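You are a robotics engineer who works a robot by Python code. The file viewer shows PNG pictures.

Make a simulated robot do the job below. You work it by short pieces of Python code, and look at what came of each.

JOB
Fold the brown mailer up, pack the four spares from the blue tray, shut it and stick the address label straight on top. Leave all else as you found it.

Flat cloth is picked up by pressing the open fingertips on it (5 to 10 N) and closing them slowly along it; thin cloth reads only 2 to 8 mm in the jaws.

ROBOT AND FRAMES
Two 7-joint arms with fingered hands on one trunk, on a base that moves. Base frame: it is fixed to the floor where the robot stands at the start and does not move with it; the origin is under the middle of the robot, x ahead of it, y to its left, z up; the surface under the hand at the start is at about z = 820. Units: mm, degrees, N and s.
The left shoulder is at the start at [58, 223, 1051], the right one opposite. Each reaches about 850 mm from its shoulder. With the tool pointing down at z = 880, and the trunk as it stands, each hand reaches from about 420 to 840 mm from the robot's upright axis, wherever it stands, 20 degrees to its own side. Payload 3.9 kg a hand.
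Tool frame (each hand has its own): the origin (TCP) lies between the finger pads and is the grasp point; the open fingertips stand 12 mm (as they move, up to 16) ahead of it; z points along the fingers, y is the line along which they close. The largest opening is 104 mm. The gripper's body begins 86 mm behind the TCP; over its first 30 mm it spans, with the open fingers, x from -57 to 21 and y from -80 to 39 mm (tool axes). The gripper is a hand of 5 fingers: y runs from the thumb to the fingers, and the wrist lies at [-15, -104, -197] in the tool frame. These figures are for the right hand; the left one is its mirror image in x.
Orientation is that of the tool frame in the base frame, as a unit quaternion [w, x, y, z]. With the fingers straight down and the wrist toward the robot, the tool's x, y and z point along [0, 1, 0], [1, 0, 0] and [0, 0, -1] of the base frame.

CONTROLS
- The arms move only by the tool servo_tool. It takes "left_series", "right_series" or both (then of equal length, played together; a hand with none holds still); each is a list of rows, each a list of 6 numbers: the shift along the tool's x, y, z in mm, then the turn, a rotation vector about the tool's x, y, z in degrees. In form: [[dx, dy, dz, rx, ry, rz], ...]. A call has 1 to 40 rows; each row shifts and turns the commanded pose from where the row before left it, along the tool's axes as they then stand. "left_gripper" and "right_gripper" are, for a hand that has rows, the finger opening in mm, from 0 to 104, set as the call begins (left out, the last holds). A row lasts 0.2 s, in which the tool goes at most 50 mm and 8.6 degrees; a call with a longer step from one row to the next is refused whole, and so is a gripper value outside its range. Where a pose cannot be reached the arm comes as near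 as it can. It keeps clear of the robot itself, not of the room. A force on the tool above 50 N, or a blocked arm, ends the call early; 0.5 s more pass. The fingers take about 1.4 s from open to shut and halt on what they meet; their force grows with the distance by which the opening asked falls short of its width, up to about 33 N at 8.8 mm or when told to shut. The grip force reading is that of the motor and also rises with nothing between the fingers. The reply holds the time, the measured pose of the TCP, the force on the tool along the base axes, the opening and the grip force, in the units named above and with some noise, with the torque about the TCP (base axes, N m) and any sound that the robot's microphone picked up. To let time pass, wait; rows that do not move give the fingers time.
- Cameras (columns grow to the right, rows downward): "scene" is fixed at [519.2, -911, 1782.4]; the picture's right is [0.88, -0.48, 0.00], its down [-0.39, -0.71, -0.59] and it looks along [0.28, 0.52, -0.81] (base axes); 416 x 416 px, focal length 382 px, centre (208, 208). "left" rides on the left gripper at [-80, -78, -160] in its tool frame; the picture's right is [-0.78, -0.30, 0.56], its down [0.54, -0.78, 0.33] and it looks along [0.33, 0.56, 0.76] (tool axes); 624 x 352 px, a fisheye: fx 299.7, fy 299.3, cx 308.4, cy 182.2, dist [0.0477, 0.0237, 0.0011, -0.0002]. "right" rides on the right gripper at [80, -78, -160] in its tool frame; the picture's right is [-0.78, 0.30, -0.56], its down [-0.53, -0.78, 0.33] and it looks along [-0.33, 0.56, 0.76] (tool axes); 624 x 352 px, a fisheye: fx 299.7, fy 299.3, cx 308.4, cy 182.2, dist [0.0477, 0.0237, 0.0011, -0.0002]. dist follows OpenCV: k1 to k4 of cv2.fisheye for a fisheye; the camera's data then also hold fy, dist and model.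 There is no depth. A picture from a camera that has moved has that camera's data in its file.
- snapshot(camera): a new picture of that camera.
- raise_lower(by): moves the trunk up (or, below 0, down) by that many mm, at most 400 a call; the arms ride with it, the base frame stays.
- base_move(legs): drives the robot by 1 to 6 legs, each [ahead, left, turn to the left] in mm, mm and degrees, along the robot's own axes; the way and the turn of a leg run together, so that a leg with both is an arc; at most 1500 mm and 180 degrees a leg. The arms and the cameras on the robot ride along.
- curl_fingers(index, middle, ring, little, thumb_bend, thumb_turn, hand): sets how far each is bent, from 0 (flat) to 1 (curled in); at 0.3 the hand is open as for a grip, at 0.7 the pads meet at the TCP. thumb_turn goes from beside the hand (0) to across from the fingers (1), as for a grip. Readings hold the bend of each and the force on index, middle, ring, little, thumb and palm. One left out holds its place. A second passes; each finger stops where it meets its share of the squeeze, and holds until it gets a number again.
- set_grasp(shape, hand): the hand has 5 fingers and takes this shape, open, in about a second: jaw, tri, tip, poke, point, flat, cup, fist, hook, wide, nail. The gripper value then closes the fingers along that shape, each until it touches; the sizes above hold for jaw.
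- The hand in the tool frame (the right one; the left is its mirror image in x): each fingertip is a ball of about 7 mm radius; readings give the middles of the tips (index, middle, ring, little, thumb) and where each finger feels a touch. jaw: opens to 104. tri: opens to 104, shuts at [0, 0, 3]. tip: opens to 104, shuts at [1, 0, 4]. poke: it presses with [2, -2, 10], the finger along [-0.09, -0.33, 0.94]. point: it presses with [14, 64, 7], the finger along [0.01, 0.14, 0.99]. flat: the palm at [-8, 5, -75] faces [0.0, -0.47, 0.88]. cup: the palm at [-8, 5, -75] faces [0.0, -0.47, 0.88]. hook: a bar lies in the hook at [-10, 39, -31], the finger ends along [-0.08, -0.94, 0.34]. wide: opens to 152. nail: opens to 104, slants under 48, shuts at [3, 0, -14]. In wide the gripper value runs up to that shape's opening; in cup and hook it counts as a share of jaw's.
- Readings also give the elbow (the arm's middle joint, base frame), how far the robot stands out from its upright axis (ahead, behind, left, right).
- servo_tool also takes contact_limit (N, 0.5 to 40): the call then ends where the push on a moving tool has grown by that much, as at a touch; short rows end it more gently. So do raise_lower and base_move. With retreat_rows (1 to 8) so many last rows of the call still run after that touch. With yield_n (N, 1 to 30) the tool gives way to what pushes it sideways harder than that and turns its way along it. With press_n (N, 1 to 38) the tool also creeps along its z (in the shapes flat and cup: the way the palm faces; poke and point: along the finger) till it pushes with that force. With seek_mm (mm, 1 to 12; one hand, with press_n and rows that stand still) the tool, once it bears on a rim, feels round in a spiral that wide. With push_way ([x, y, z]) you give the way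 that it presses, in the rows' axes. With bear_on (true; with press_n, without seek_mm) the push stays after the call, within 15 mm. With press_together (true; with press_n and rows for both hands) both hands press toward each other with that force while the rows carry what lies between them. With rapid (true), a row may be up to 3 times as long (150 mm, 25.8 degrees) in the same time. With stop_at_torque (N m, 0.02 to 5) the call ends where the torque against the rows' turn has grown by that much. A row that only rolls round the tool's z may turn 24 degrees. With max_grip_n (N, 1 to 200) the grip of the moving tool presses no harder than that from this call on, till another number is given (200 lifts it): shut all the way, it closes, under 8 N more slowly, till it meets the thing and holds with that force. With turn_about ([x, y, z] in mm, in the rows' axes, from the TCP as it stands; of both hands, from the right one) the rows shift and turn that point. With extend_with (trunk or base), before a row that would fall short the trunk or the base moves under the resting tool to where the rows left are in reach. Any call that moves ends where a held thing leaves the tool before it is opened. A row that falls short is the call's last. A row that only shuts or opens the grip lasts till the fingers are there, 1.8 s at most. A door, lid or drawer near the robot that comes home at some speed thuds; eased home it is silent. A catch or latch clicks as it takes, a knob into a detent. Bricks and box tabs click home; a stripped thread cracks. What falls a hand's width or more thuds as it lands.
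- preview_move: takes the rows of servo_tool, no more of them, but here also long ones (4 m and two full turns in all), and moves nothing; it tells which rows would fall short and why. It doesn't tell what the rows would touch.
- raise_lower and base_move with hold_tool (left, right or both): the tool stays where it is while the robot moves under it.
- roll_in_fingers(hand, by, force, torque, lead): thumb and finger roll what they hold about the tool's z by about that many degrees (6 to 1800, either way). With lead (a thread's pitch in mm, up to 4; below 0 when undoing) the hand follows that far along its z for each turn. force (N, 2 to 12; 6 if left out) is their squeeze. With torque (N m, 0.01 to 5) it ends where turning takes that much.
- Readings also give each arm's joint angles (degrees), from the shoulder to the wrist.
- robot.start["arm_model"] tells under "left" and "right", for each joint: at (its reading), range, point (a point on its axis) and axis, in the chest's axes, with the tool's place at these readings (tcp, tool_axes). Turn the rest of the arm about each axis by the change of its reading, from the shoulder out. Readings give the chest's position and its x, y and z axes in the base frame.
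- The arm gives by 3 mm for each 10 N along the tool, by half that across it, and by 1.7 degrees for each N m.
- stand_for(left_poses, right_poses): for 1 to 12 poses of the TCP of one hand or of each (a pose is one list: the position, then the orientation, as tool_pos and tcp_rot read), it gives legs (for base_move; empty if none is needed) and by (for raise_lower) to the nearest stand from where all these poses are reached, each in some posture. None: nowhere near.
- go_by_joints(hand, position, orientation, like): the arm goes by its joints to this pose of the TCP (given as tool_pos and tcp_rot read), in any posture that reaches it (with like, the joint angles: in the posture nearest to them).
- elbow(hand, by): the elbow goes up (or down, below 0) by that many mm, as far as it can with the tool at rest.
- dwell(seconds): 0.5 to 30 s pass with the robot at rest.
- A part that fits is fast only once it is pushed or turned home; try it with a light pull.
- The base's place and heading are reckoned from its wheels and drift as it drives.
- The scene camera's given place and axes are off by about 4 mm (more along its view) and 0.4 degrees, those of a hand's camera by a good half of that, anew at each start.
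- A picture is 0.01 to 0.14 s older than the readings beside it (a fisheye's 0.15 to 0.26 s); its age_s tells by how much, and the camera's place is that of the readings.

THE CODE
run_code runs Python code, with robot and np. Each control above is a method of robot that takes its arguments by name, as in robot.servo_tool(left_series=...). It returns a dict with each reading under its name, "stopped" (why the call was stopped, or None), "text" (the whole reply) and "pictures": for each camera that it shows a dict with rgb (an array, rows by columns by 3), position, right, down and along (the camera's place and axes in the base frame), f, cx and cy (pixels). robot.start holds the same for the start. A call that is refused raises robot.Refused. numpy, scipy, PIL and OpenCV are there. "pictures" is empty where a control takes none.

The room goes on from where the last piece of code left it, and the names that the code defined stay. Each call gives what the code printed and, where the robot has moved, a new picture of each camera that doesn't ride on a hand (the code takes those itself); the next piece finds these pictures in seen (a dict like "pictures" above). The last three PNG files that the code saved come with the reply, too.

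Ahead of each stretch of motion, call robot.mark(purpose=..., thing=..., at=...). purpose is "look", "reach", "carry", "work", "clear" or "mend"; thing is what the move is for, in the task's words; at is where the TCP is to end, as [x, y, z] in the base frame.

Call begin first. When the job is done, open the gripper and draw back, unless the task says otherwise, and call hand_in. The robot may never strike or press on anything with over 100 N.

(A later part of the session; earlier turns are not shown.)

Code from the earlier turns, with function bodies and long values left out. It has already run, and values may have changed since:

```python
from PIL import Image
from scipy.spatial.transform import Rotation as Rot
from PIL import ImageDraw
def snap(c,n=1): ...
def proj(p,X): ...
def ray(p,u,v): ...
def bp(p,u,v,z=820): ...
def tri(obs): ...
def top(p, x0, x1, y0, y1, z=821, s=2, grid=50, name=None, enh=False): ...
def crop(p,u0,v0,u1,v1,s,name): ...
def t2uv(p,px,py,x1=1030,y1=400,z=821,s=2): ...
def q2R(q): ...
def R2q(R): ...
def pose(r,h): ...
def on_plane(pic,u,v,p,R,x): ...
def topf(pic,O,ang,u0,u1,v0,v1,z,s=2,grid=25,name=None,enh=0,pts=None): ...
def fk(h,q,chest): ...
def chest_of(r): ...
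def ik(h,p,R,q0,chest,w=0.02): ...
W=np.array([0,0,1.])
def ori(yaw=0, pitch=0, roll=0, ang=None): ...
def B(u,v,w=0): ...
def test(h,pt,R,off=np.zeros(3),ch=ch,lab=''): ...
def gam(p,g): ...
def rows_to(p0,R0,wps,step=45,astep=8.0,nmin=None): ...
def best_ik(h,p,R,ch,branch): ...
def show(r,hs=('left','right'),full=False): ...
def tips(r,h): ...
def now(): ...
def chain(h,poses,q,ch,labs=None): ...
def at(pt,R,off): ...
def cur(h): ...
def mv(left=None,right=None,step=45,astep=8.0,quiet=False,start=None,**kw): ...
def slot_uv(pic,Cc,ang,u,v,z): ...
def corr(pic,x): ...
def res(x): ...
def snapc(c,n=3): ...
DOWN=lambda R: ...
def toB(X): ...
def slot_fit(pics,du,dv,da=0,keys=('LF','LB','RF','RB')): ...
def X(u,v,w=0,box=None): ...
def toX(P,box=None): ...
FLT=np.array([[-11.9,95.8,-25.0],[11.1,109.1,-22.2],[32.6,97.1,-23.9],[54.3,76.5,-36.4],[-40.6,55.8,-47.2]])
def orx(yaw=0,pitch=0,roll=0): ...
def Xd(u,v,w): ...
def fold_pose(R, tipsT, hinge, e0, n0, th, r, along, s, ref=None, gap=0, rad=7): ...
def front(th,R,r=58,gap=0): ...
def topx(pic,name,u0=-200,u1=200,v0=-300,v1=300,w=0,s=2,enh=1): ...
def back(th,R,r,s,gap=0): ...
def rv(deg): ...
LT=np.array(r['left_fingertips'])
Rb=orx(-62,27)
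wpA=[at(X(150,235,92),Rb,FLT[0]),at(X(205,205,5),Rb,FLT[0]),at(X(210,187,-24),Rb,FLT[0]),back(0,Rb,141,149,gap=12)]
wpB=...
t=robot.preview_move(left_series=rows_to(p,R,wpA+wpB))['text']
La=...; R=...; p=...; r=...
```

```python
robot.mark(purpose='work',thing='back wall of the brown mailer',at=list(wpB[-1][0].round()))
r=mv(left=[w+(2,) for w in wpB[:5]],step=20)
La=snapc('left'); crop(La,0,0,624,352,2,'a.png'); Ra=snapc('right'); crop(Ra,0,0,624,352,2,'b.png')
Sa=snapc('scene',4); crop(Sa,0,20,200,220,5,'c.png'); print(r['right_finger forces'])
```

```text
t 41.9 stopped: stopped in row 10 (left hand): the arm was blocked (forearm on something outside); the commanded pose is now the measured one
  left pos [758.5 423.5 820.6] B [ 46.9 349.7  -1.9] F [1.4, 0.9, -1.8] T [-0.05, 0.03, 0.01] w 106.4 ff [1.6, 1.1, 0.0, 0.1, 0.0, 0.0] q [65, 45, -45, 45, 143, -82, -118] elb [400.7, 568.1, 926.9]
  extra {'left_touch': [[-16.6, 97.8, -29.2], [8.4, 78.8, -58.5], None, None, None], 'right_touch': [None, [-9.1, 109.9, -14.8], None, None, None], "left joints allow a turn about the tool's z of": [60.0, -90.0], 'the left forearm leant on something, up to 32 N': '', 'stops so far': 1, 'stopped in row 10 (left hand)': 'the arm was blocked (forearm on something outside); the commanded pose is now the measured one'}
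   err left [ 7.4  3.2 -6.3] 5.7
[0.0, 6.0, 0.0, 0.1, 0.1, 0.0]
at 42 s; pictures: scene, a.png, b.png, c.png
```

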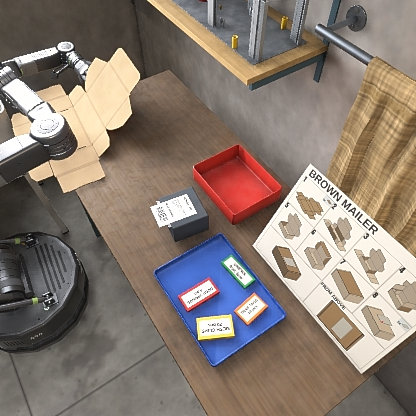

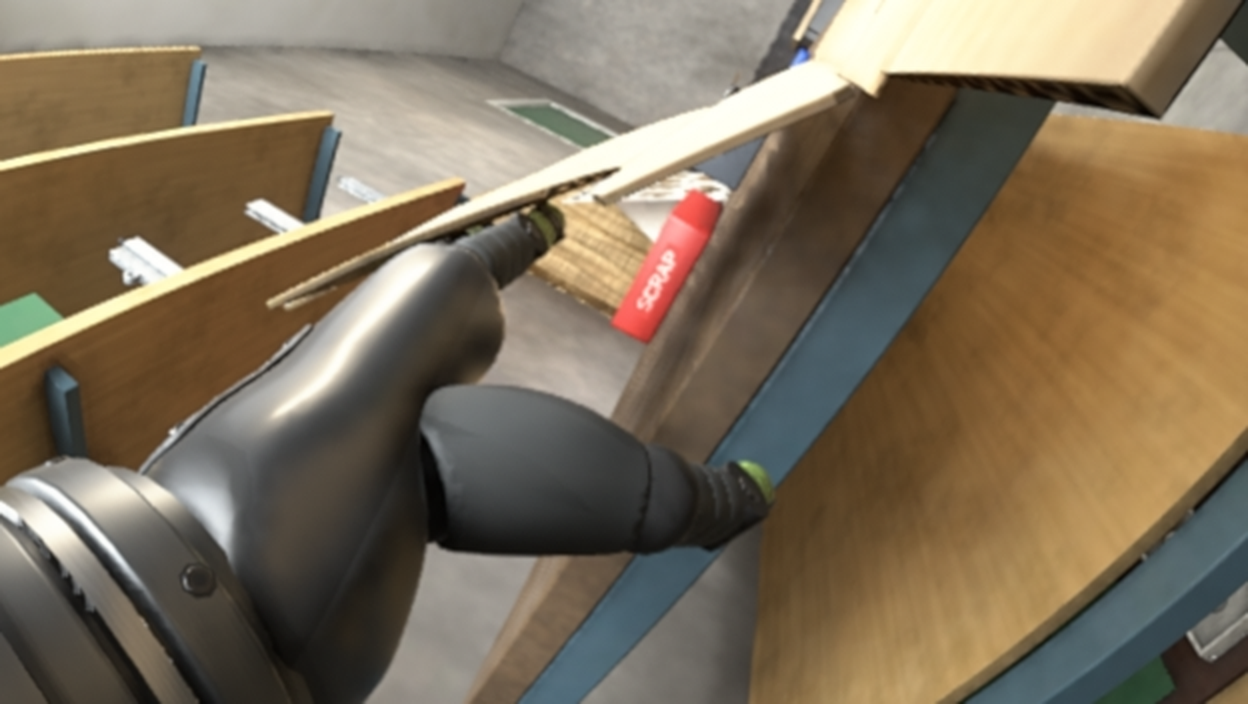

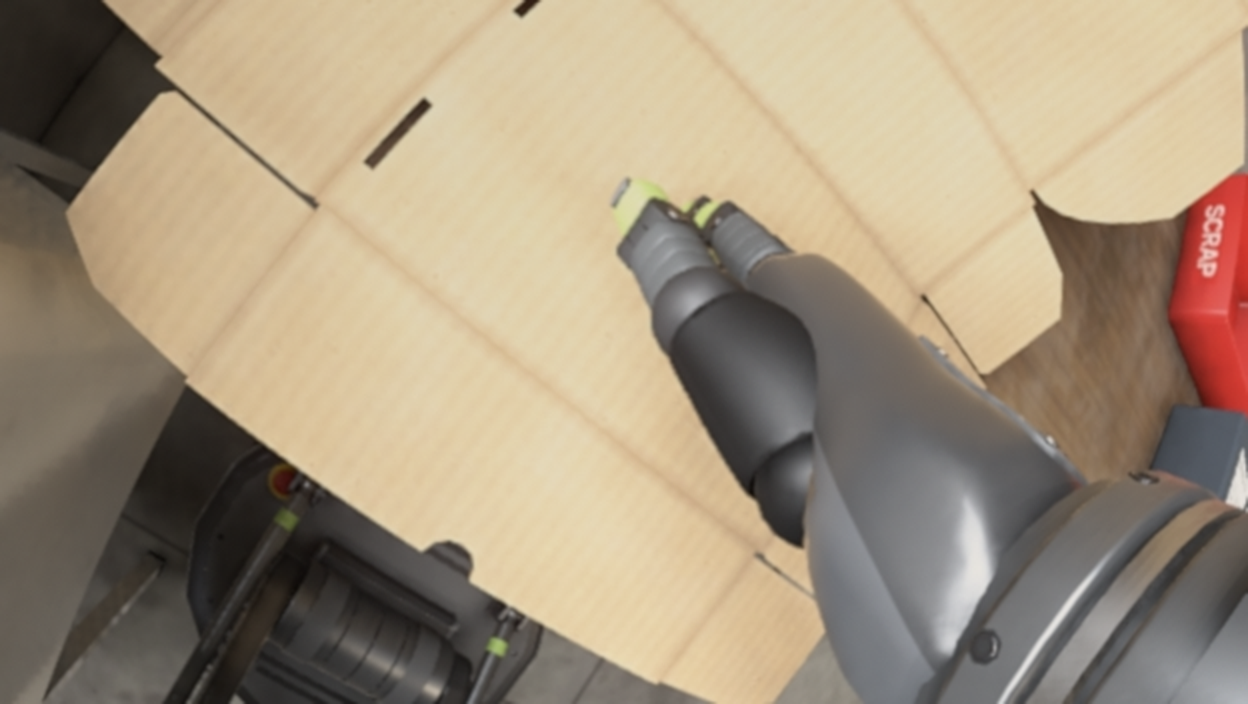

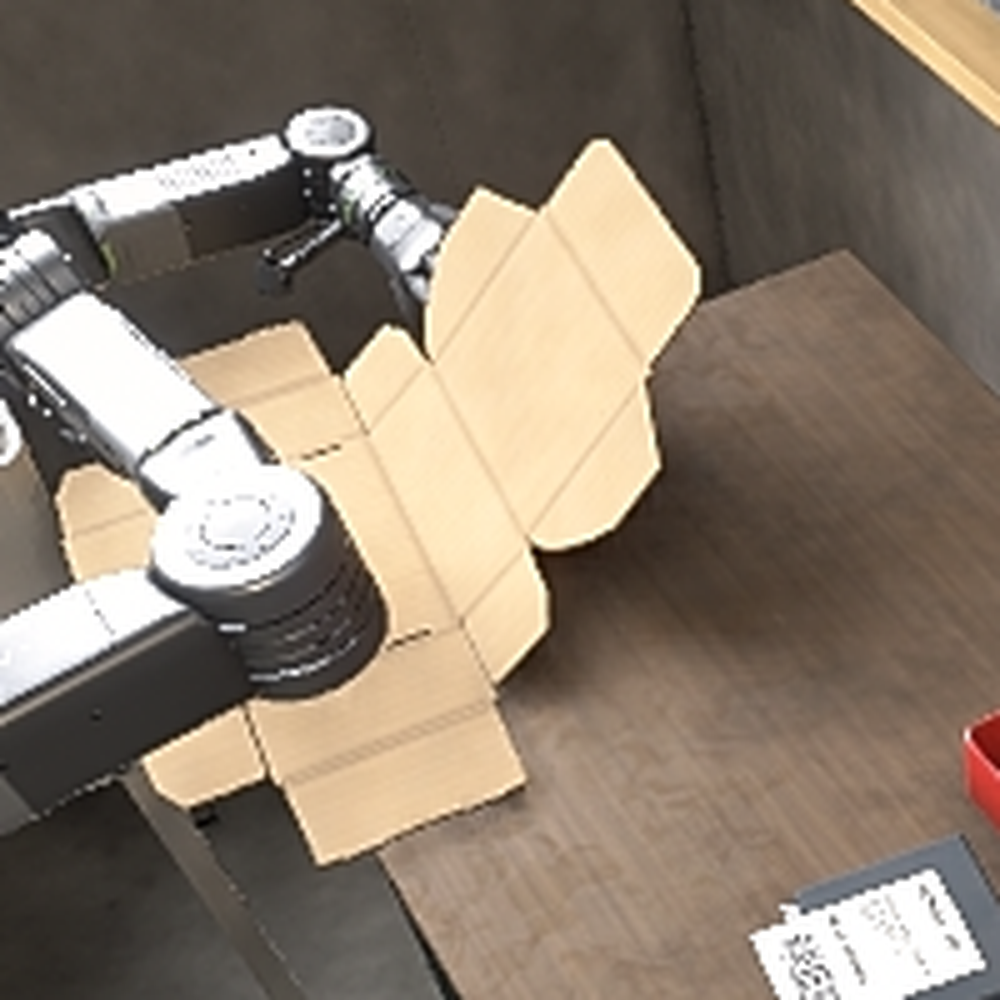

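```python
robot.mark(purpose='mend',thing='left elbow, off the tub rim',at=list(cur('left')[0].round()))
r=show(robot.elbow(hand='left',by=100))
p,R=cur('left')
print(robot.preview_move(left_series=rows_to(p,R,wpB[4:]))['text'][:300])
q=chain('left',wpB[4:],np.array(r['left_joint angles']),chest_of(r))
Ra=snapc('right'); topx(Ra,'b.png')
```

```text
t 43.2 stopped: None
  left pos [757.9 423.1 821.7] B [ 46.3 349.4  -0.8] F [0.5, 0.9, -1.9] T [0.04, 0.02, -0.01] w 105.3 ff [1.1, 1.1, 0.0, 0.0, 0.1, 0.0] q [73, 48, -66, 44, 159, -79, -124] elb [405.0, 577.7, 949.2]
  right pos [458.7 247.  862.7] B [-267.3  200.4   40.2] F [-1.7, -0.8, 7.3] T [-0.01, -0.59, 0.01] w 96.0 ff [0.0, 6.4, 0.0, 0.0, 0.0, 0.1] q [105, -2, -88, 103, -94, 93, -80] elb [519.3, -65.9, 1085.3]
  extra {'left_touch': [[-16.6, 98.0, -28.5], [8.8, 77.8, -57.3], None, None, None], 'left hand out of reach, approached as far as the arm can': 'row 1', 'right_touch': [None, [-9.3, 109.7, -15.0], None, None, None], 'the left forearm leant on something, up to 28 N': '', 'stops so far': 1}
every row is in reach
left fingertips at the last pose, as now bent (base frame): [[609.0, 356.0, 908.0], [618.0, 346.0, 929.0], [631.0, 356.0, 946.0], [647.0, 382.0, 962.0], [693.0, 426.0, 859.0]]
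0 [751. 420. 827.] [  72   48  -65   45  159  -81 -129] 0.0 0.0 elb [404. 582. 948.] wr [697. 628. 889.]
1 [740. 414. 848.] [  71   51  -62   52  159  -80 -139] 0.0 0.0 elb [389. 595. 951.] wr [688. 623. 905.]
2 [724. 412. 862.] [  68   56  -60   61  159  -78 -145] 0.0 0.0 elb [368. 612. 954.] wr [668. 622. 917.]
3 [704. 412. 870.] [  65   61  -59   69  161  -74 -149] 0.0 0.0 elb [344. 628. 957.] wr [645. 622. 922.]
4 [682. 412. 872.] [  61   65  -58   76  163  -72 -152] 0.0 0.0 elb [321. 640. 961.] wr [621. 621. 921.]
at 43 s; pictures: scene, b.png
```

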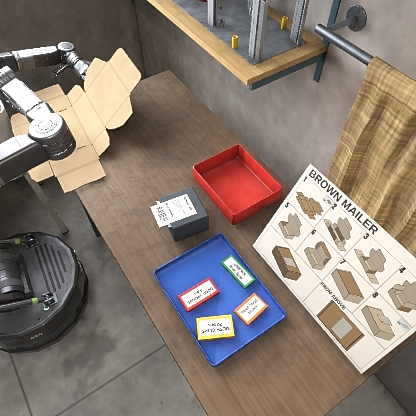

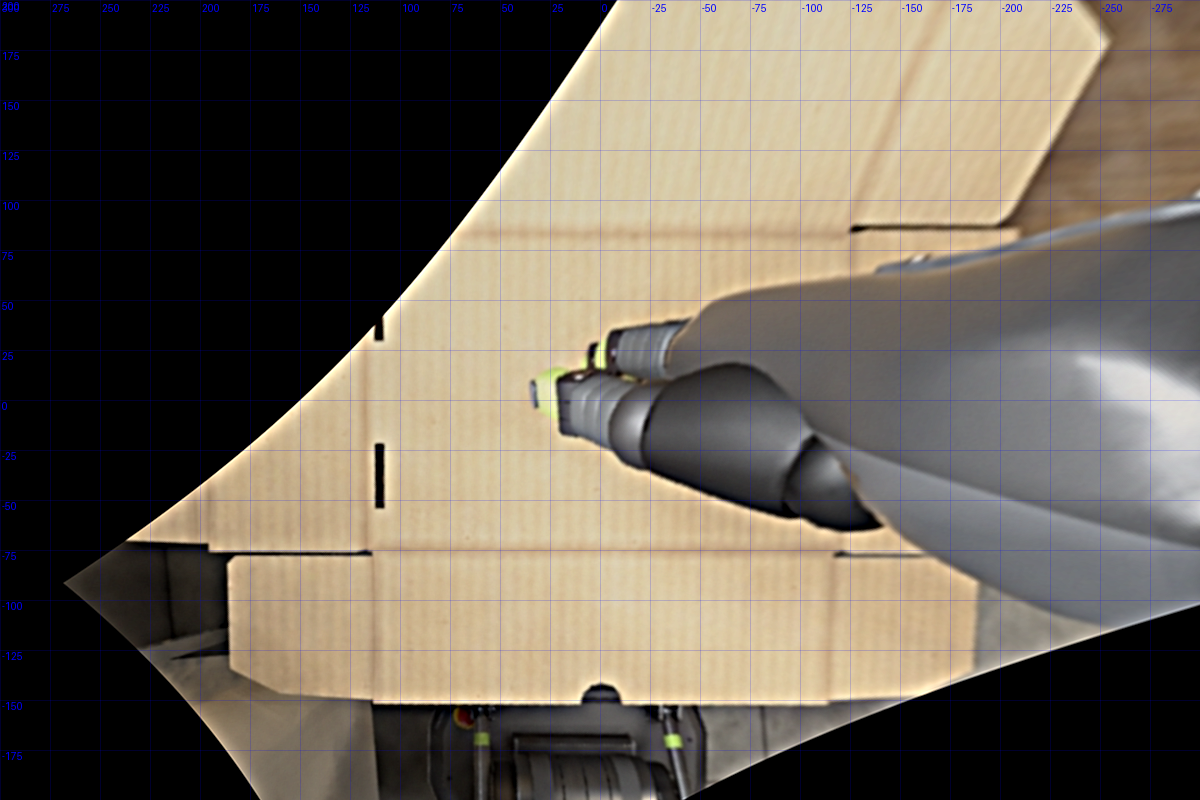

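```python
LT=np.array(r['left_fingertips']); print(LT[4],r['left_bend'])
wpB2=[back(50,rv(20)@orx(-80,32),116,100),back(62,rv(20)@orx(-84,29),120,97),back(76,rv(24)@orx(-88,29),120,96),back(90,rv(26)@orx(-90,29),120,96),back(104,rv(26)@orx(-90,29),120,96)]
for p_,R_ in wpB2: print('cam',toX(p_+R_@np.array([-80,-78,-160])).round(),'thumb',toX(p_+R_@LT[4]).round(),'idx',toX(p_+R_@FLT[0]).round(),'mcp',toX(p_+R_@np.array([-10,31,-74])).round())
p,R=cur('left'); t=robot.preview_move(left_series=rows_to(p,R,wpB2))['text']; print(t[:100])
q=chain('left',wpB2,np.array(r['left_joint angles']),chest_of(r))
if t.startswith('every'):
    robot.mark(purpose='work',thing='back wall of the brown mailer',at=list(wpB2[-1][0].round()))
    p,R=cur('right')
    r=mv(left=[w+(2,) for w in wpB2[:2]],right=[(p-4.5*W,R,2)],step=20)
    La=snapc('left'); crop(La,0,0,624,352,2,'a.png')
```

```text
[ -2.6 -22.    3. ] [0.0, 0.0, 0.0, 0.0, 0.66, 1.0]
cam [ 50. 304.  70.] thumb [180. 186.   2.] idx [158. 100.  83.] mcp [142. 181.  88.]
cam [ 42. 307. 105.] thumb [167. 187.  27.] idx [140.  97. 101.] mcp [129. 178. 112.]
cam [ 29. 312. 116.] thumb [151. 186.  44.] idx [114.  96. 114.] mcp [107. 177. 126.]
cam [  7. 314. 122.] thumb [128. 186.  52.] idx [ 85.  96. 119.] mcp [ 80. 177. 133.]
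cam [-22. 314. 120.] thumb [ 98. 186.  51.] idx [ 56.  96. 117.] mcp [ 51. 177. 131.]
every row is in reach
left fingertips at the last pose, as now bent (base frame): [[603.0, 356.0, 94
0 [729. 430. 840.] [  75   57  -70   62  154  -69 -111] 0.0 0.0 elb [371. 617. 977.] wr [672. 622. 939.]
1 [715. 430. 864.] [  80   60  -71   67  150  -71 -107] 0.0 0.0 elb [365. 625. 994.] wr [667. 617. 977.]
2 [697. 428. 880.] [  80   63  -70   72  149  -71 -109] 0.0 0.0 elb [ 351.  635. 1001.] wr [654. 616. 995.]
3 [672. 428. 888.] [  80   68  -70   79  149  -70 -110] 0.0 0.0 elb [ 329.  647. 1006.] wr [ 631.  615. 1004.]
4 [643. 428. 886.] [  78   73  -70   86  151  -67 -110] 0.0 0.0 elb [ 302.  659. 1012.] wr [ 602.  614. 1002.]
t 44.6 stopped: None
  left pos [714.3 430.7 863.1] B [  3.5 360.8  40.6] F [1.9, 1.1, -0.6] T [-0.03, 0.05, 0.04] w 116.5 ff [2.1, 0.0, 0.0, 0.0, 0.1, 0.0] q [74, 59, -60, 68, 143, -72, -103] elb [361.9, 619.8, 980.8]
  right pos [459.1 246.9 857.9] B [-266.9  200.3   35.4] F [-2.0, 0.1, 5.5] T [-0.02, -0.55, -0.06] w 96.0 ff [0.1, 6.1, 0.1, 0.1, 0.0, 0.0] q [105, -2, -88, 104, -94, 92, -80] elb [516.4, -65.9, 1081.9]
  extra {'left_touch': [[-17.1, 63.7, -58.2], None, None, None, None], 'right_touch': [None, [-10.5, 109.3, -16.1], None, None, None], "left joints allow a turn about the tool's z of": [90.0, -60.0], "right joints allow a turn about the tool's z of": [70.0, -80.0], 'stops so far': 1}
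   err left [-0.2  0.7 -0.4] 0.2
   err right [ 0.4 -0.1 -0.3] 0.0
at 45 s; pictures: scene, a.png
```

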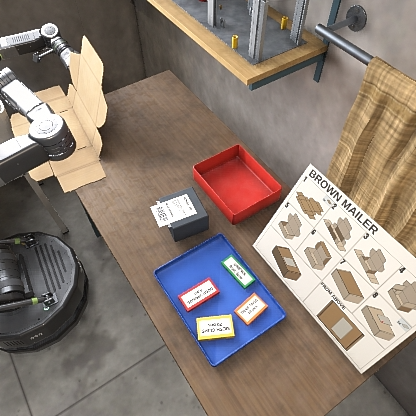

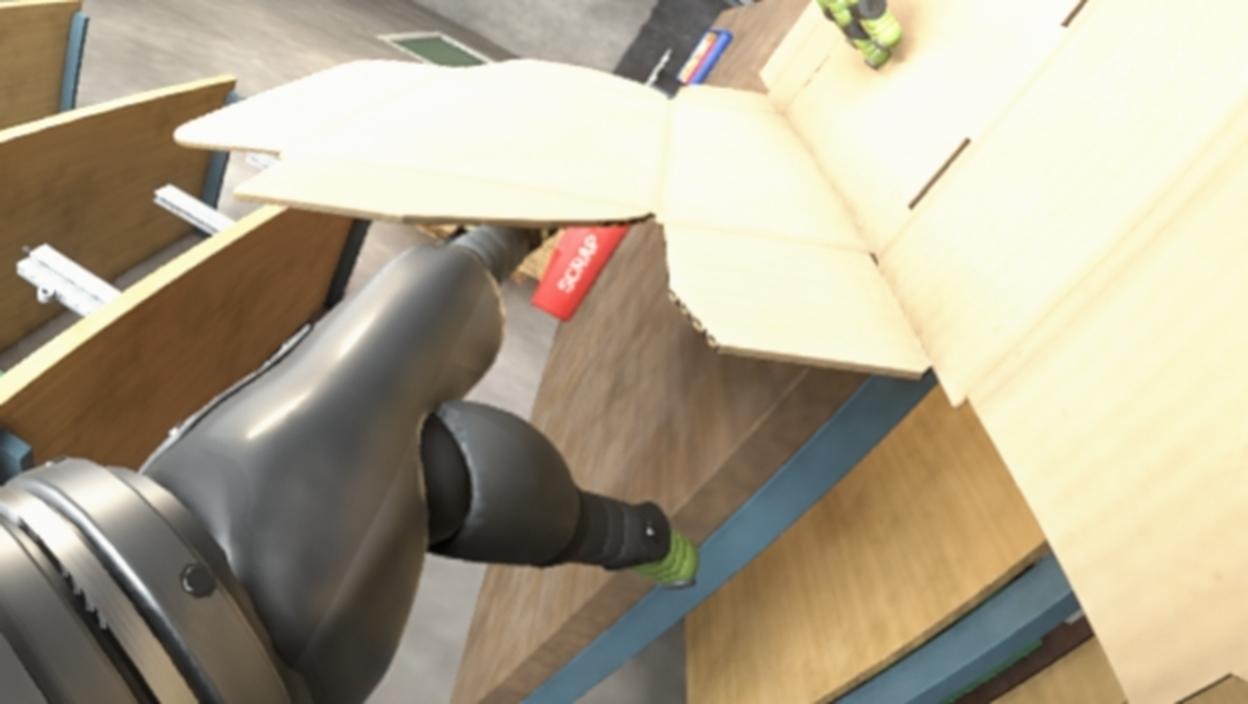

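```python
print(toX(tips(r,'right')).round(1), r['right_fingertips'], r['right_bend'], r['right_tcp_rot'])
def rot(axis,deg): return Rot.from_rotvec(np.radians(deg)*np.array(axis,float)).as_matrix()
def model(a):
    # a: dict of fold angles; returns panels as polygons in the box frame
    g=lambda k:a.get(k,0)
    def T(Rm,t,axis,pt,deg):
        Q=rot(axis,deg); pt=np.array(pt,float); return Rm@Q, t+Rm@(pt-Q@pt)
    I=(np.eye(3),np.zeros(3)); P={}
    def add(n,Tm,poly): P[n]=np.array([Tm[0]@np.array([x,y,0.])+Tm[1] for x,y in poly])
    add('base',I,[(-77,-119),(77,-119),(77,119),(-77,119)])
    F=T(*I,(0,1,0),(-77,0,0),g('f')); add('f',F,[(-77,-116.5),(-156,-116.5),(-156,116.5),(-77,116.5)])
    Bk=T(*I,(0,-1,0),(77,0,0),g('b')); add('b',Bk,[(77,-116.5),(154,-116.5),(154,116.5),(77,116.5)])
    Ld=T(*Bk,(0,-1,0),(154,0,0),g('lid')); add('lid',Ld,[(154,-107),(304,-107),(304,107),(154,107)])
    Tk=T(*Ld,(0,-1,0),(304,0,0),g('t')); add('t',Tk,[(304,-103),(360,-103),(373,-97),(378,-85),(378,85),(373,97),(360,103),(304,103)])
    for s,n in ((1,'L'),(-1,'R')):
        add('ef'+n,T(*F,(s,0,0),(0,s*116.5,0),g('ef'+n)),[(-80,s*116.5),(-80,s*189),(-137,s*189),(-150,s*166),(-154,s*116.5)])
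        add('eb'+n,T(*Bk,(s,0,0),(0,s*116.5,0),g('eb'+n)),[(80,s*116.5),(80,s*189),(137,s*189),(150,s*166),(154,s*116.5)])
        add('w'+n,T(*Ld,(s,0,0),(0,s*107,0),g('w'+n)),[(157,s*107),(160,s*125),(180,s*150),(220,s*177),(276,s*177),(298,s*107)])
        O=T(*I,(s,0,0),(0,s*119,0),g('o'+n)); add('o'+n,O,[(-78,s*119),(-78,s*199),(78,s*199),(78,s*119)])
        S=T(*O,(s,0,0),(0,s*199,0),g('i'+n)/2); In=T(*S,(s,0,0),(0,s*206,0),g('i'+n)/2); add('i'+n,In,[(-75,s*206),(-72,s*282),(72,s*282),(75,s*206)])
    return P
def XX(P): P=np.asarray(P,float); return X(0,0,0)+P[...,0:1]*Xd(1,0,0)+P[...,1:2]*Xd(0,1,0)+P[...,2:3]*W
def overlay(pic,a,name=None,box=None,s=2,col=(0,0,255)):
    u0,v0,u1,v1=box or (0,0,pic['rgb'].shape[1],pic['rgb'].shape[0])
    I=Image.fromarray(pic['rgb']).crop((u0,v0,u1,v1)); I=I.resize((I.width*s,I.height*s),Image.LANCZOS); D=ImageDraw.Draw(I)
    for n,poly in model(a).items():
        pl=np.vstack([poly,poly[:1]]); pp=np.vstack([np.linspace(pl[i],pl[i+1],12) for i in range(len(poly))]); Pw=XX(pp)
        uv=(proj(pic,Pw)-[u0,v0]+.5)*s; ok=((Pw-pic['position'])@pic['along'])>5
        for i in range(len(uv)-1):
            if ok[i] and ok[i+1]: D.line([tuple(uv[i]),tuple(uv[i+1])],fill=col)
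    if name: I.save(name)
    return I
A=dict(b=64,lid=4,wL=8)
Sa=snapc('scene',4); Ra=snapc('right')
overlay(Sa,A,'a.png',(0,10,160,210),6); overlay(La,A,'b.png'); overlay(Ra,A,'c.png')
```

```text
[[  5.2   7.9  14. ]
 [ 13.9 -13.6   4.9]
 [  9.3 -36.4  12.8]
 [ -1.6 -58.8  33.5]
 [-22.5  34.9  51.7]] [[11.9, 95.8, -25.0], [-10.2, 106.3, -19.9], [-32.6, 97.1, -23.9], [-54.3, 76.5, -36.4], [40.6, 55.8, -47.2]] [0.0, 0.0, 0.0, 0.0, 0.7, 0.0] [-0.155, 0.658, 0.715, -0.175]
at 45 s; pictures: a.png, b.png, c.png
```

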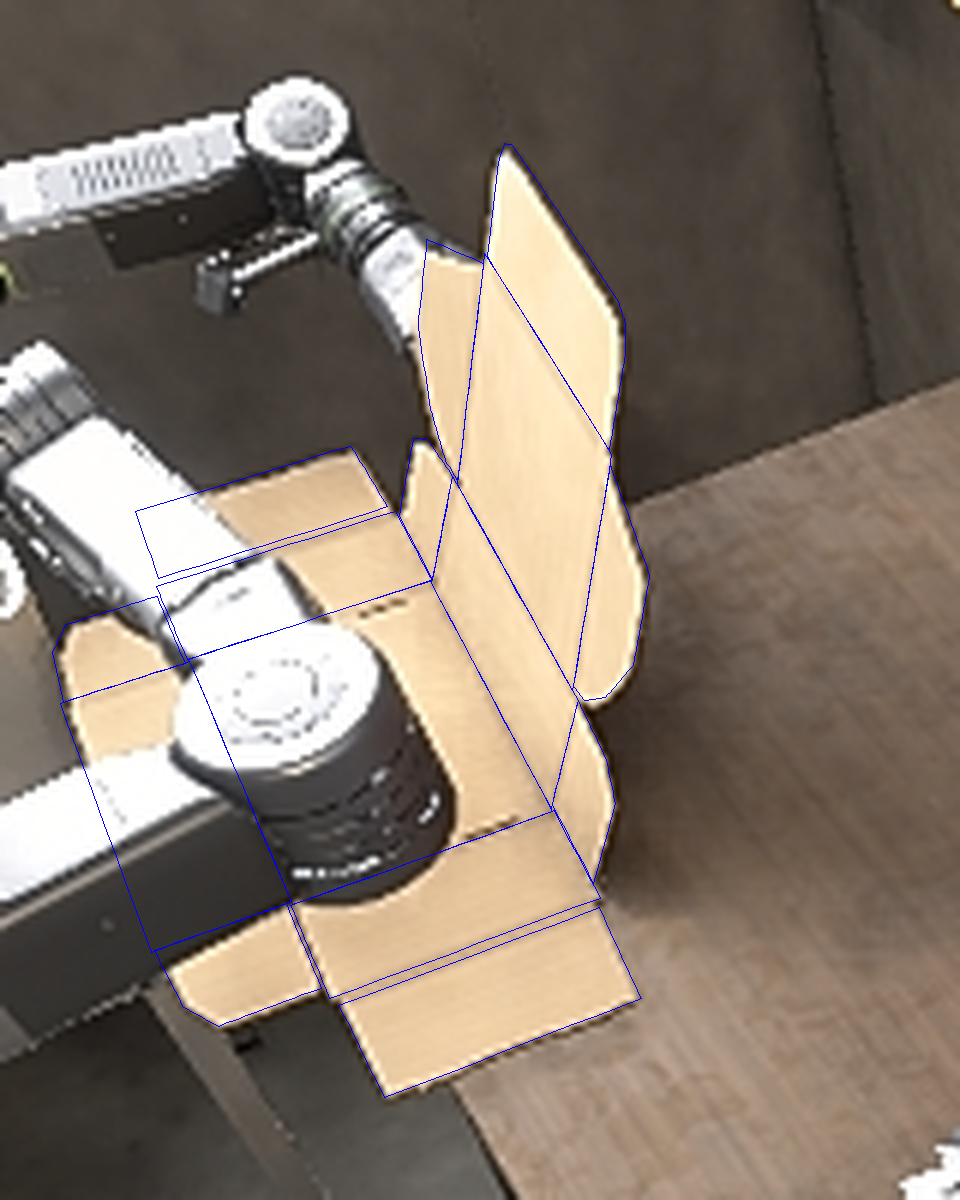

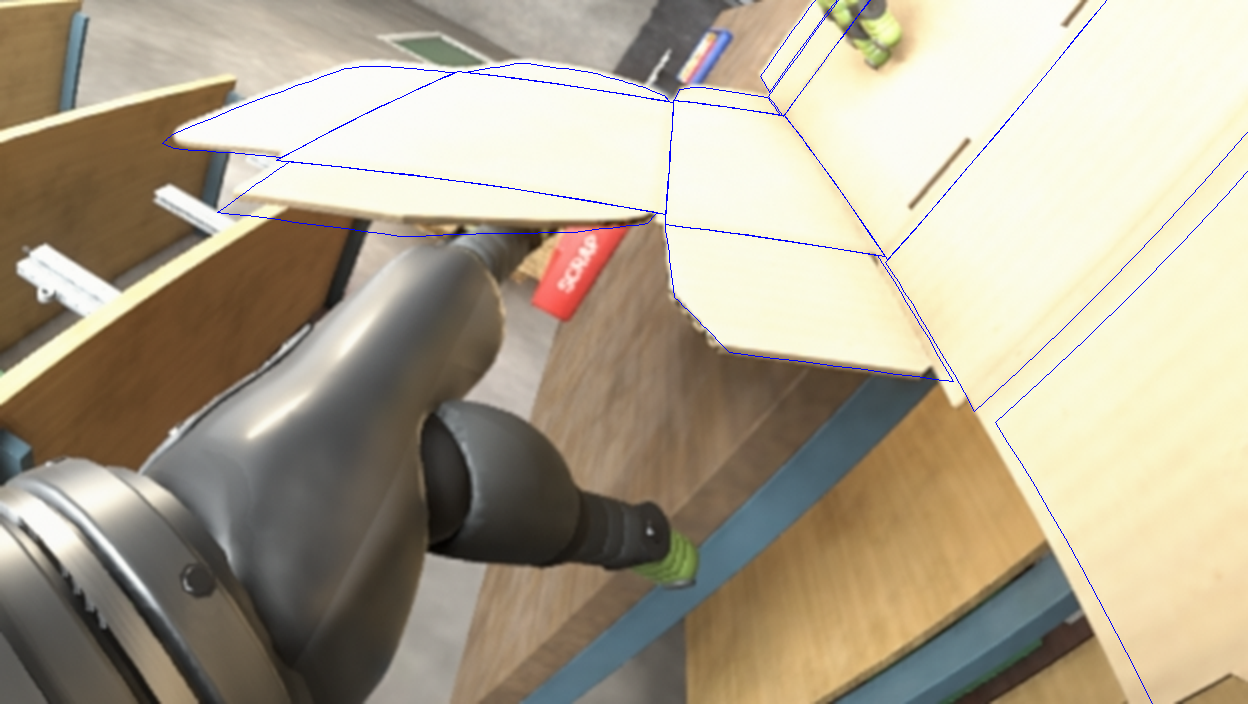

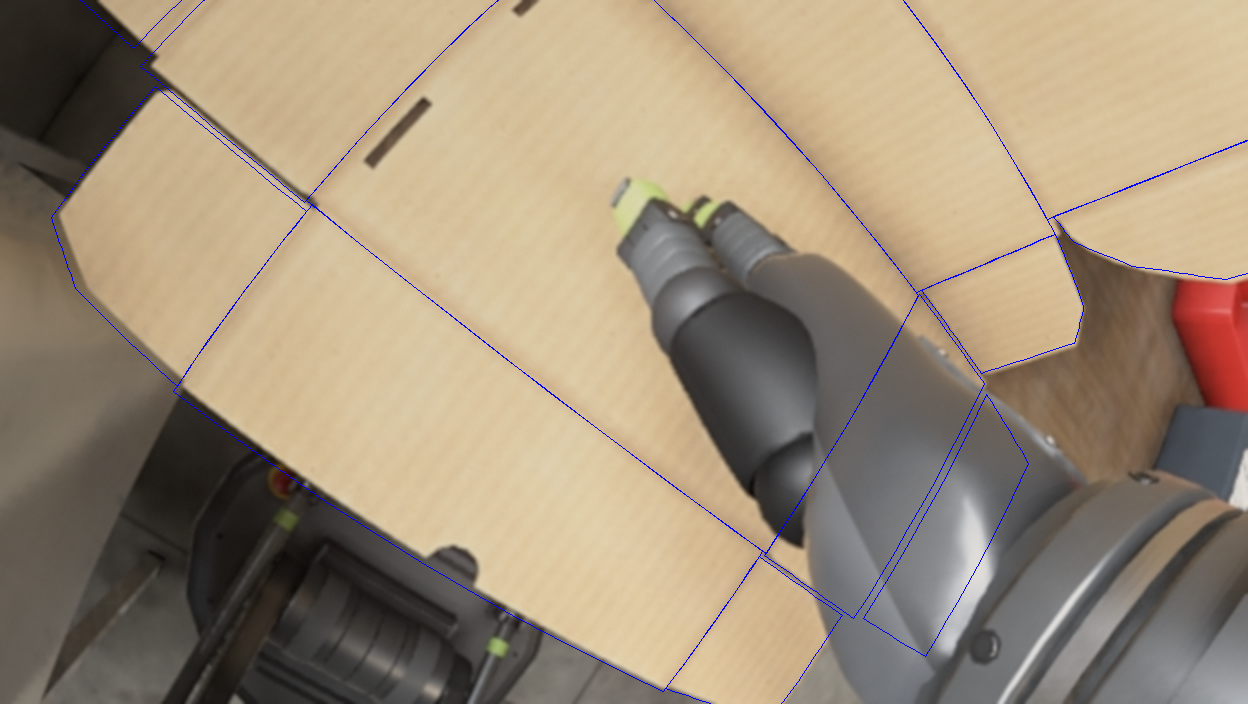

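```python
wpB3=[back(76,rv(24)@orx(-90,30),118,96),back(90,rv(26)@orx(-93,31),116,96),back(105,rv(26)@orx(-93,31),116,96)]
p,R=cur('right')
r=mv(left=[w+(2,) for w in wpB3],right=[(p-4*W,R,2)],step=15)
Sa=snapc('scene',4); La=snapc('left')
overlay(La,dict(b=104,lid=4,wL=10),'a.png')
r=mv(left=[back(90,rv(26)@orx(-93,31),116,96)+(2,),back(76,rv(24)@orx(-90,30),118,96)+(2,)],step=15)
Sb=snapc('scene',4); Lb=snapc('left')
overlay(Lb,dict(b=80,lid=2,wL=5),'b.png'); overlay(Sb,dict(b=80,lid=2,wL=5),'c.png',(0,10,160,210),6)
```

```text
t 46.6 stopped: None
  left pos [645.9 423.4 883.5] B [-65.2 359.6  61. ] F [2.3, -0.7, -0.3] T [0.02, 0.11, 0.11] w 118.3 ff [1.5, 0.0, 0.0, 0.0, 0.0, 0.0] q [68, 69, -56, 82, 146, -74, -109] elb [315.4, 648.5, 985.8]
  right pos [458.2 247.9 855.9] B [-267.7  201.4   33.4] F [-4.6, -1.0, 11.9] T [-0.05, -1.18, -0.09] w 96.0 ff [0.0, 12.7, 0.0, 0.1, 0.0, 0.0] q [105, -2, -89, 104, -95, 92, -79] elb [520.0, -65.2, 1078.5]
  extra {'left_touch': [[-17.1, 84.0, -34.4], None, None, None, None], 'right_touch': [None, [-10.1, 108.8, -17.5], None, None, None], "left joints allow a turn about the tool's z of": [100.0, -70.0], "right joints allow a turn about the tool's z of": [70.0, -80.0], 'stops so far': 1}
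   err left [-0.3 -1.3  2.3] 0.4
   err right [-0.9  1.   2. ] 1.0
t 48.1 stopped: None
  left pos [699.  427.1 875.5] B [-12.  358.6  53. ] F [0.6, -0.2, -0.3] T [-0.08, 0.05, -0.02] w 119.3 ff [0.7, 0.0, 0.0, 0.1, 0.1, 0.1] q [73, 60, -58, 69, 142, -77, -107] elb [362.8, 623.9, 980.3]
  extra {'left_touch': [[-17.9, 54.6, -63.3], None, None, None, None], 'right_touch': [None, [-9.6, 109.5, -17.0], None, None, None], "left joints allow a turn about the tool's z of": [90.0, -70.0], 'stops so far': 1}
   err left [-0.1  0.1 -2.3] 0.3
at 48 s; pictures: scene, a.png, b.png, c.png
```

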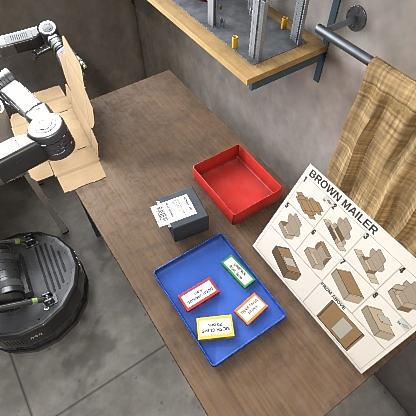

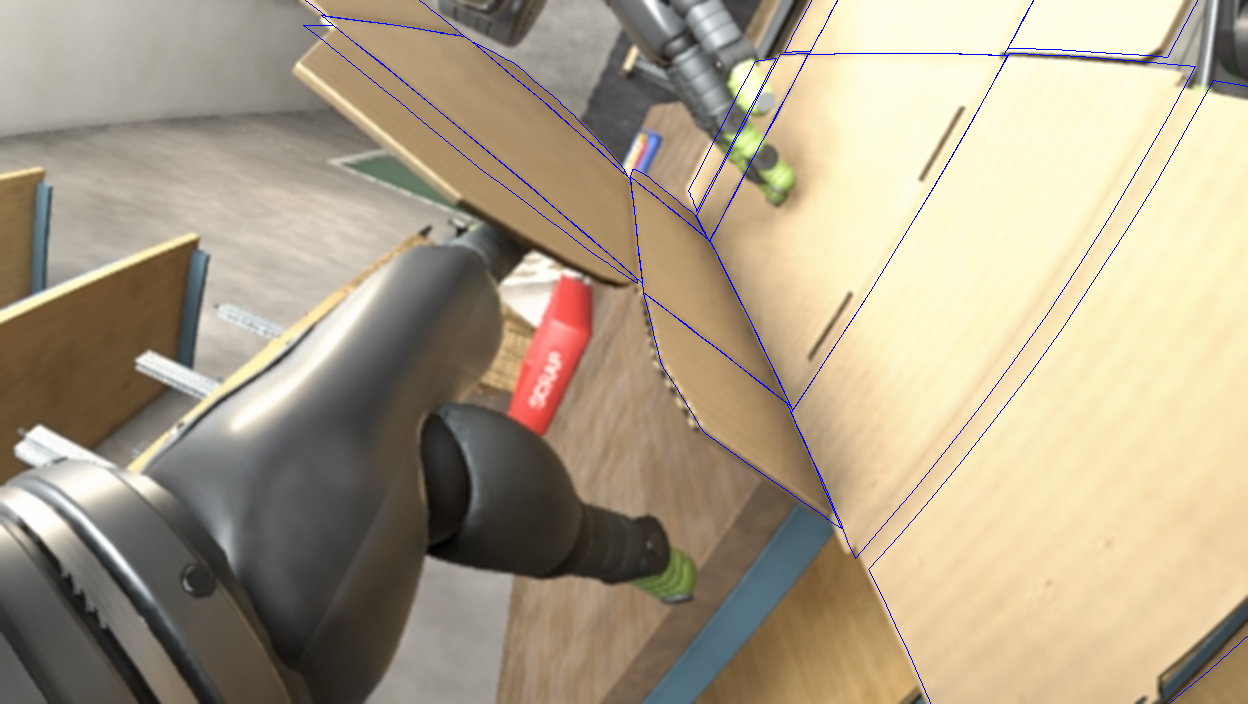

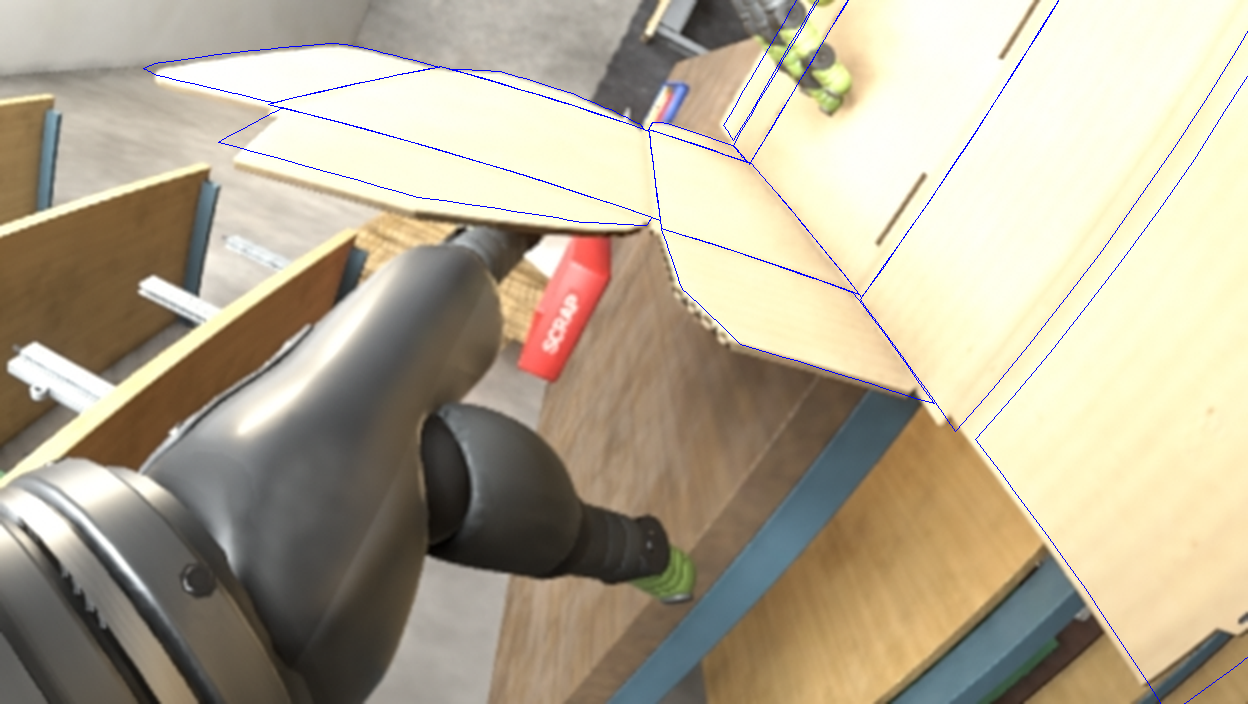

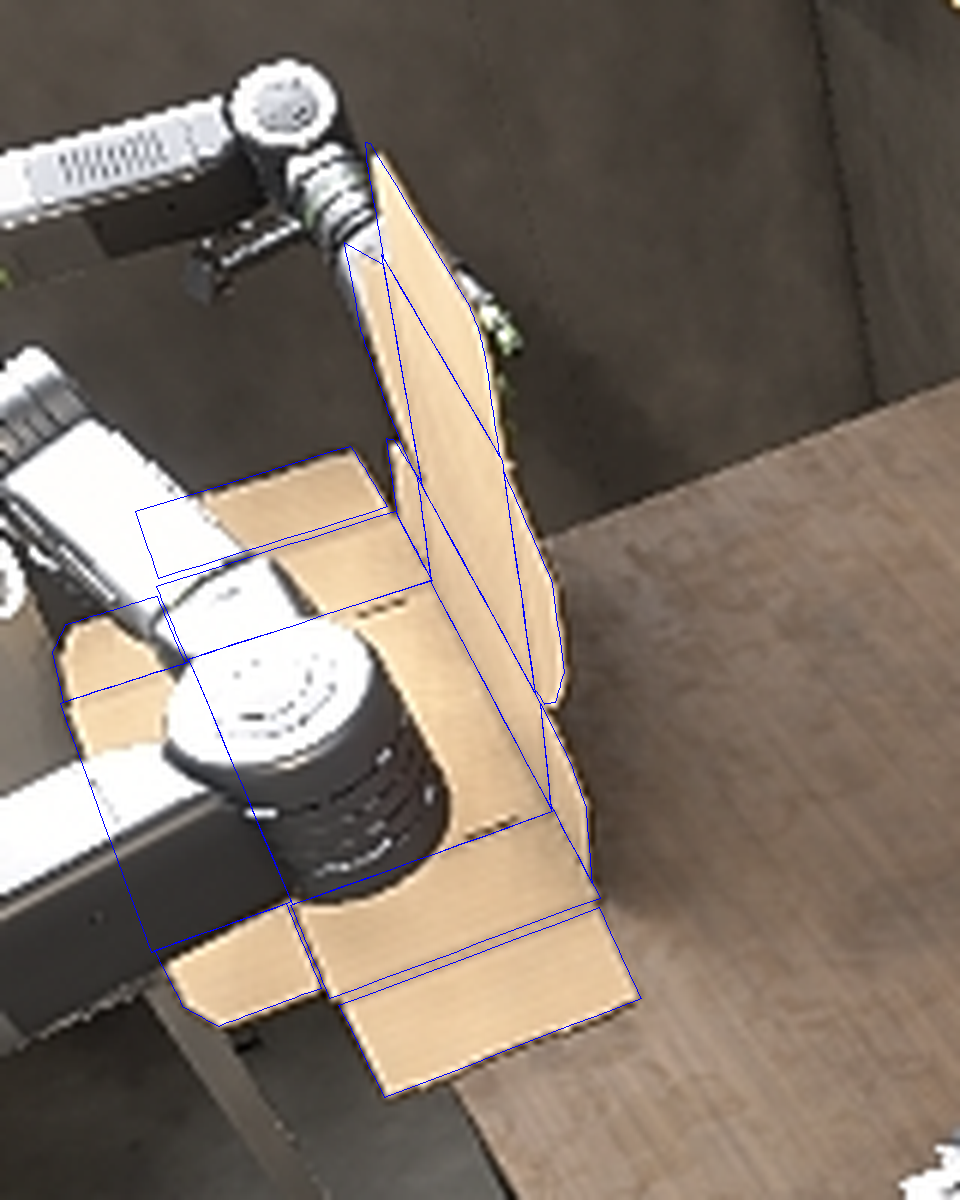

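```python
p,R=cur('right'); MTR=np.array(r['right_fingertips'][1]); tR=p+R@MTR
RH3=orx(28,-6)
wr=[at(tR,RH3,MTR)+(6,)]
wpB4=[back(90,rv(28)@orx(-93,31),114,96),back(104,rv(36)@orx(-93,32),112,96),back(116,rv(44)@orx(-93,33),110,96),back(128,rv(52)@orx(-93,34),110,96)]
LT=np.array(r['left_fingertips'])
for p_,R_ in wpB4: print('cam',toX(p_+R_@np.array([-80,-78,-160])).round(),'thumb',toX(p_+R_@LT[4]).round(),'idx',toX(p_+R_@FLT[0]).round())
for t in ([40.6,55.8,-47.2],[-10,40,-85],[80,-78,-160],[-15,-104,-197]): print(toX(wr[0][0]+RH3@np.array(t)).round())
q=chain('left',wpB4,np.array(r['left_joint angles']),chest_of(r))
t1=robot.preview_move(right_series=rows_to(p,R,wr))['text']; t2=robot.preview_move(left_series=rows_to(*cur('left'),wpB4))['text']; print(t1[:200],t2[:200])
```

```text
cam [ 21. 318. 112.] thumb [144. 192.  42.] idx [ 85.  96. 113.]
cam [ -3. 319.  97.] thumb [127. 190.  46.] idx [ 58.  96. 110.]
cam [-20. 319.  77.] thumb [115. 189.  47.] idx [ 36.  96. 101.]
cam [-33. 320.  57.] thumb [102. 187.  47.] idx [16. 96. 91.]
[-51.   9.  39.]
[-38. -41.  78.]
[-177.  -13.  165.]
[-152. -107.  205.]
0 [678. 425. 883.] [  71   62  -57   74  143  -77 -111] 0.0 0.0 elb [343. 634. 982.] wr [645. 615. 996.]
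1 [659. 424. 885.] [  66   68  -54   82  147  -71 -119] 0.0 0.0 elb [311. 650. 984.] wr [612. 615. 990.]
2 [644. 422. 884.] [  60   73  -52   88  152  -66 -130] 0.0 0.0 elb [285. 660. 988.] wr [585. 616. 979.]
3 [629. 421. 881.] [  54   77  -51   93  157  -62 -143] 0.0 0.0 elb [263. 667. 995.] wr [561. 616. 966.]
every row is in reach
right fingertips at the last pose, as now bent (base frame): [[544.0, 259.0, 827.0], [562.0, 243.0, 819.0], [566.0, 220.0, 825.0], [559.0, 191.0, 839.0], [498.0, 267.0, 855.0]] every row is in reach
left fingertips at the last pose, as now bent (base frame): [[563.0, 356.0, 915.0], [574.0, 344.0, 932.0], [588.0, 352.0, 949.0], [604.0, 376.0, 967.0], [649.0, 447.0, 870.0]]
at 48 s; pictures: scene
```

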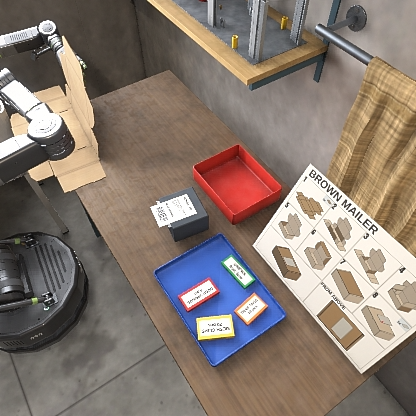

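```python
RH3=orx(18,-1); wr=[at(tR-1*W,RH3,MTR)+(5,)]
t1=robot.preview_move(right_series=rows_to(p,R,wr))['text']; print(t1[:200])
if t1.startswith('every'):
    robot.mark(purpose='work',thing='back wall of the brown mailer',at=list(wpB4[-1][0].round()))
    r=mv(left=[w+(3,) for w in wpB4]+[wpB4[-1]+(3,)],right=wr,step=15)
    La=snapc('left'); overlay(La,dict(b=126,lid=4,wL=3),'a.png')
    r=mv(left=[w+(2,) for w in wpB4[2::-1]]+[back(78,rv(24)@orx(-92,30),116,96)+(2,)],step=15)
    Sb=snapc('scene',4); Lb=snapc('left')
    overlay(Lb,dict(b=85,lid=2,wL=2),'b.png'); overlay(Sb,dict(b=85,lid=2,wL=2),'c.png',(0,10,160,210),6)
```

```text
every row is in reach
right fingertips at the last pose, as now bent (base frame): [[546.0, 262.0, 825.0], [562.0, 243.0, 818.0], [561.0, 220.0, 823.0], [549.0, 192.0, 836.0], [500.0, 277.0, 849.0]]
t 51.6 stopped: None
  left pos [630.  421.3 881.3] B [-81.3 358.9  58.8] F [1.4, 0.9, 0.6] T [-0.08, 0.08, 0.03] w 118.6 ff [1.3, 0.0, 0.1, 0.1, 0.0, 0.0] q [51, 77, -47, 93, 156, -63, -141] elb [262.3, 664.2, 992.9]
  right pos [458.3 222.8 809.4] B [-269.8  176.4  -13.1] F [0.8, 0.1, 7.6] T [0.19, -0.82, 0.0] w 96.0 ff [0.0, 8.2, 0.0, 0.0, 0.0, 0.1] q [105, 1, -103, 125, -127, 88, -69] elb [518.2, -82.3, 1080.6]
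  extra {'left_mean force': [1.11, 0.32, 1.07], 'left_touch': [[-18.1, 85.4, -35.9], None, None, None, None], 'right_mean force': [0.8, 0.13, 7.83], 'right_touch': [None, [-11.1, 108.5, -17.3], None, None, None], "left joints allow a turn about the tool's z of": [90.0, -140.0], "right joints allow a turn about the tool's z of": [280.0, -70.0], 'stops so far': 1}
   err left [0.7 0.3 0.4] 0.2
   err right [-1.1  1.5 -0.6] 0.6
t 53.7 stopped: None
  left pos [695.7 426.9 878.8] B [-15.3 358.7  56.3] F [0.4, 0.1, -0.1] T [0.02, 0.05, 0.01] w 119.2 ff [0.7, 0.0, 0.0, 0.0, 0.0, 0.0] q [74, 59, -57, 68, 141, -79, -107] elb [364.3, 619.7, 978.7]
  extra {'left_touch': [[-17.8, 67.3, -55.0], None, None, None, None], 'right_touch': [None, [-10.9, 106.2, -15.3], None, None, None], "left joints allow a turn about the tool's z of": [90.0, -70.0], 'stops so far': 1}
   err left [-1.3  0.4  0.7] 0.2
at 54 s; pictures: scene, a.png, b.png, c.png
```

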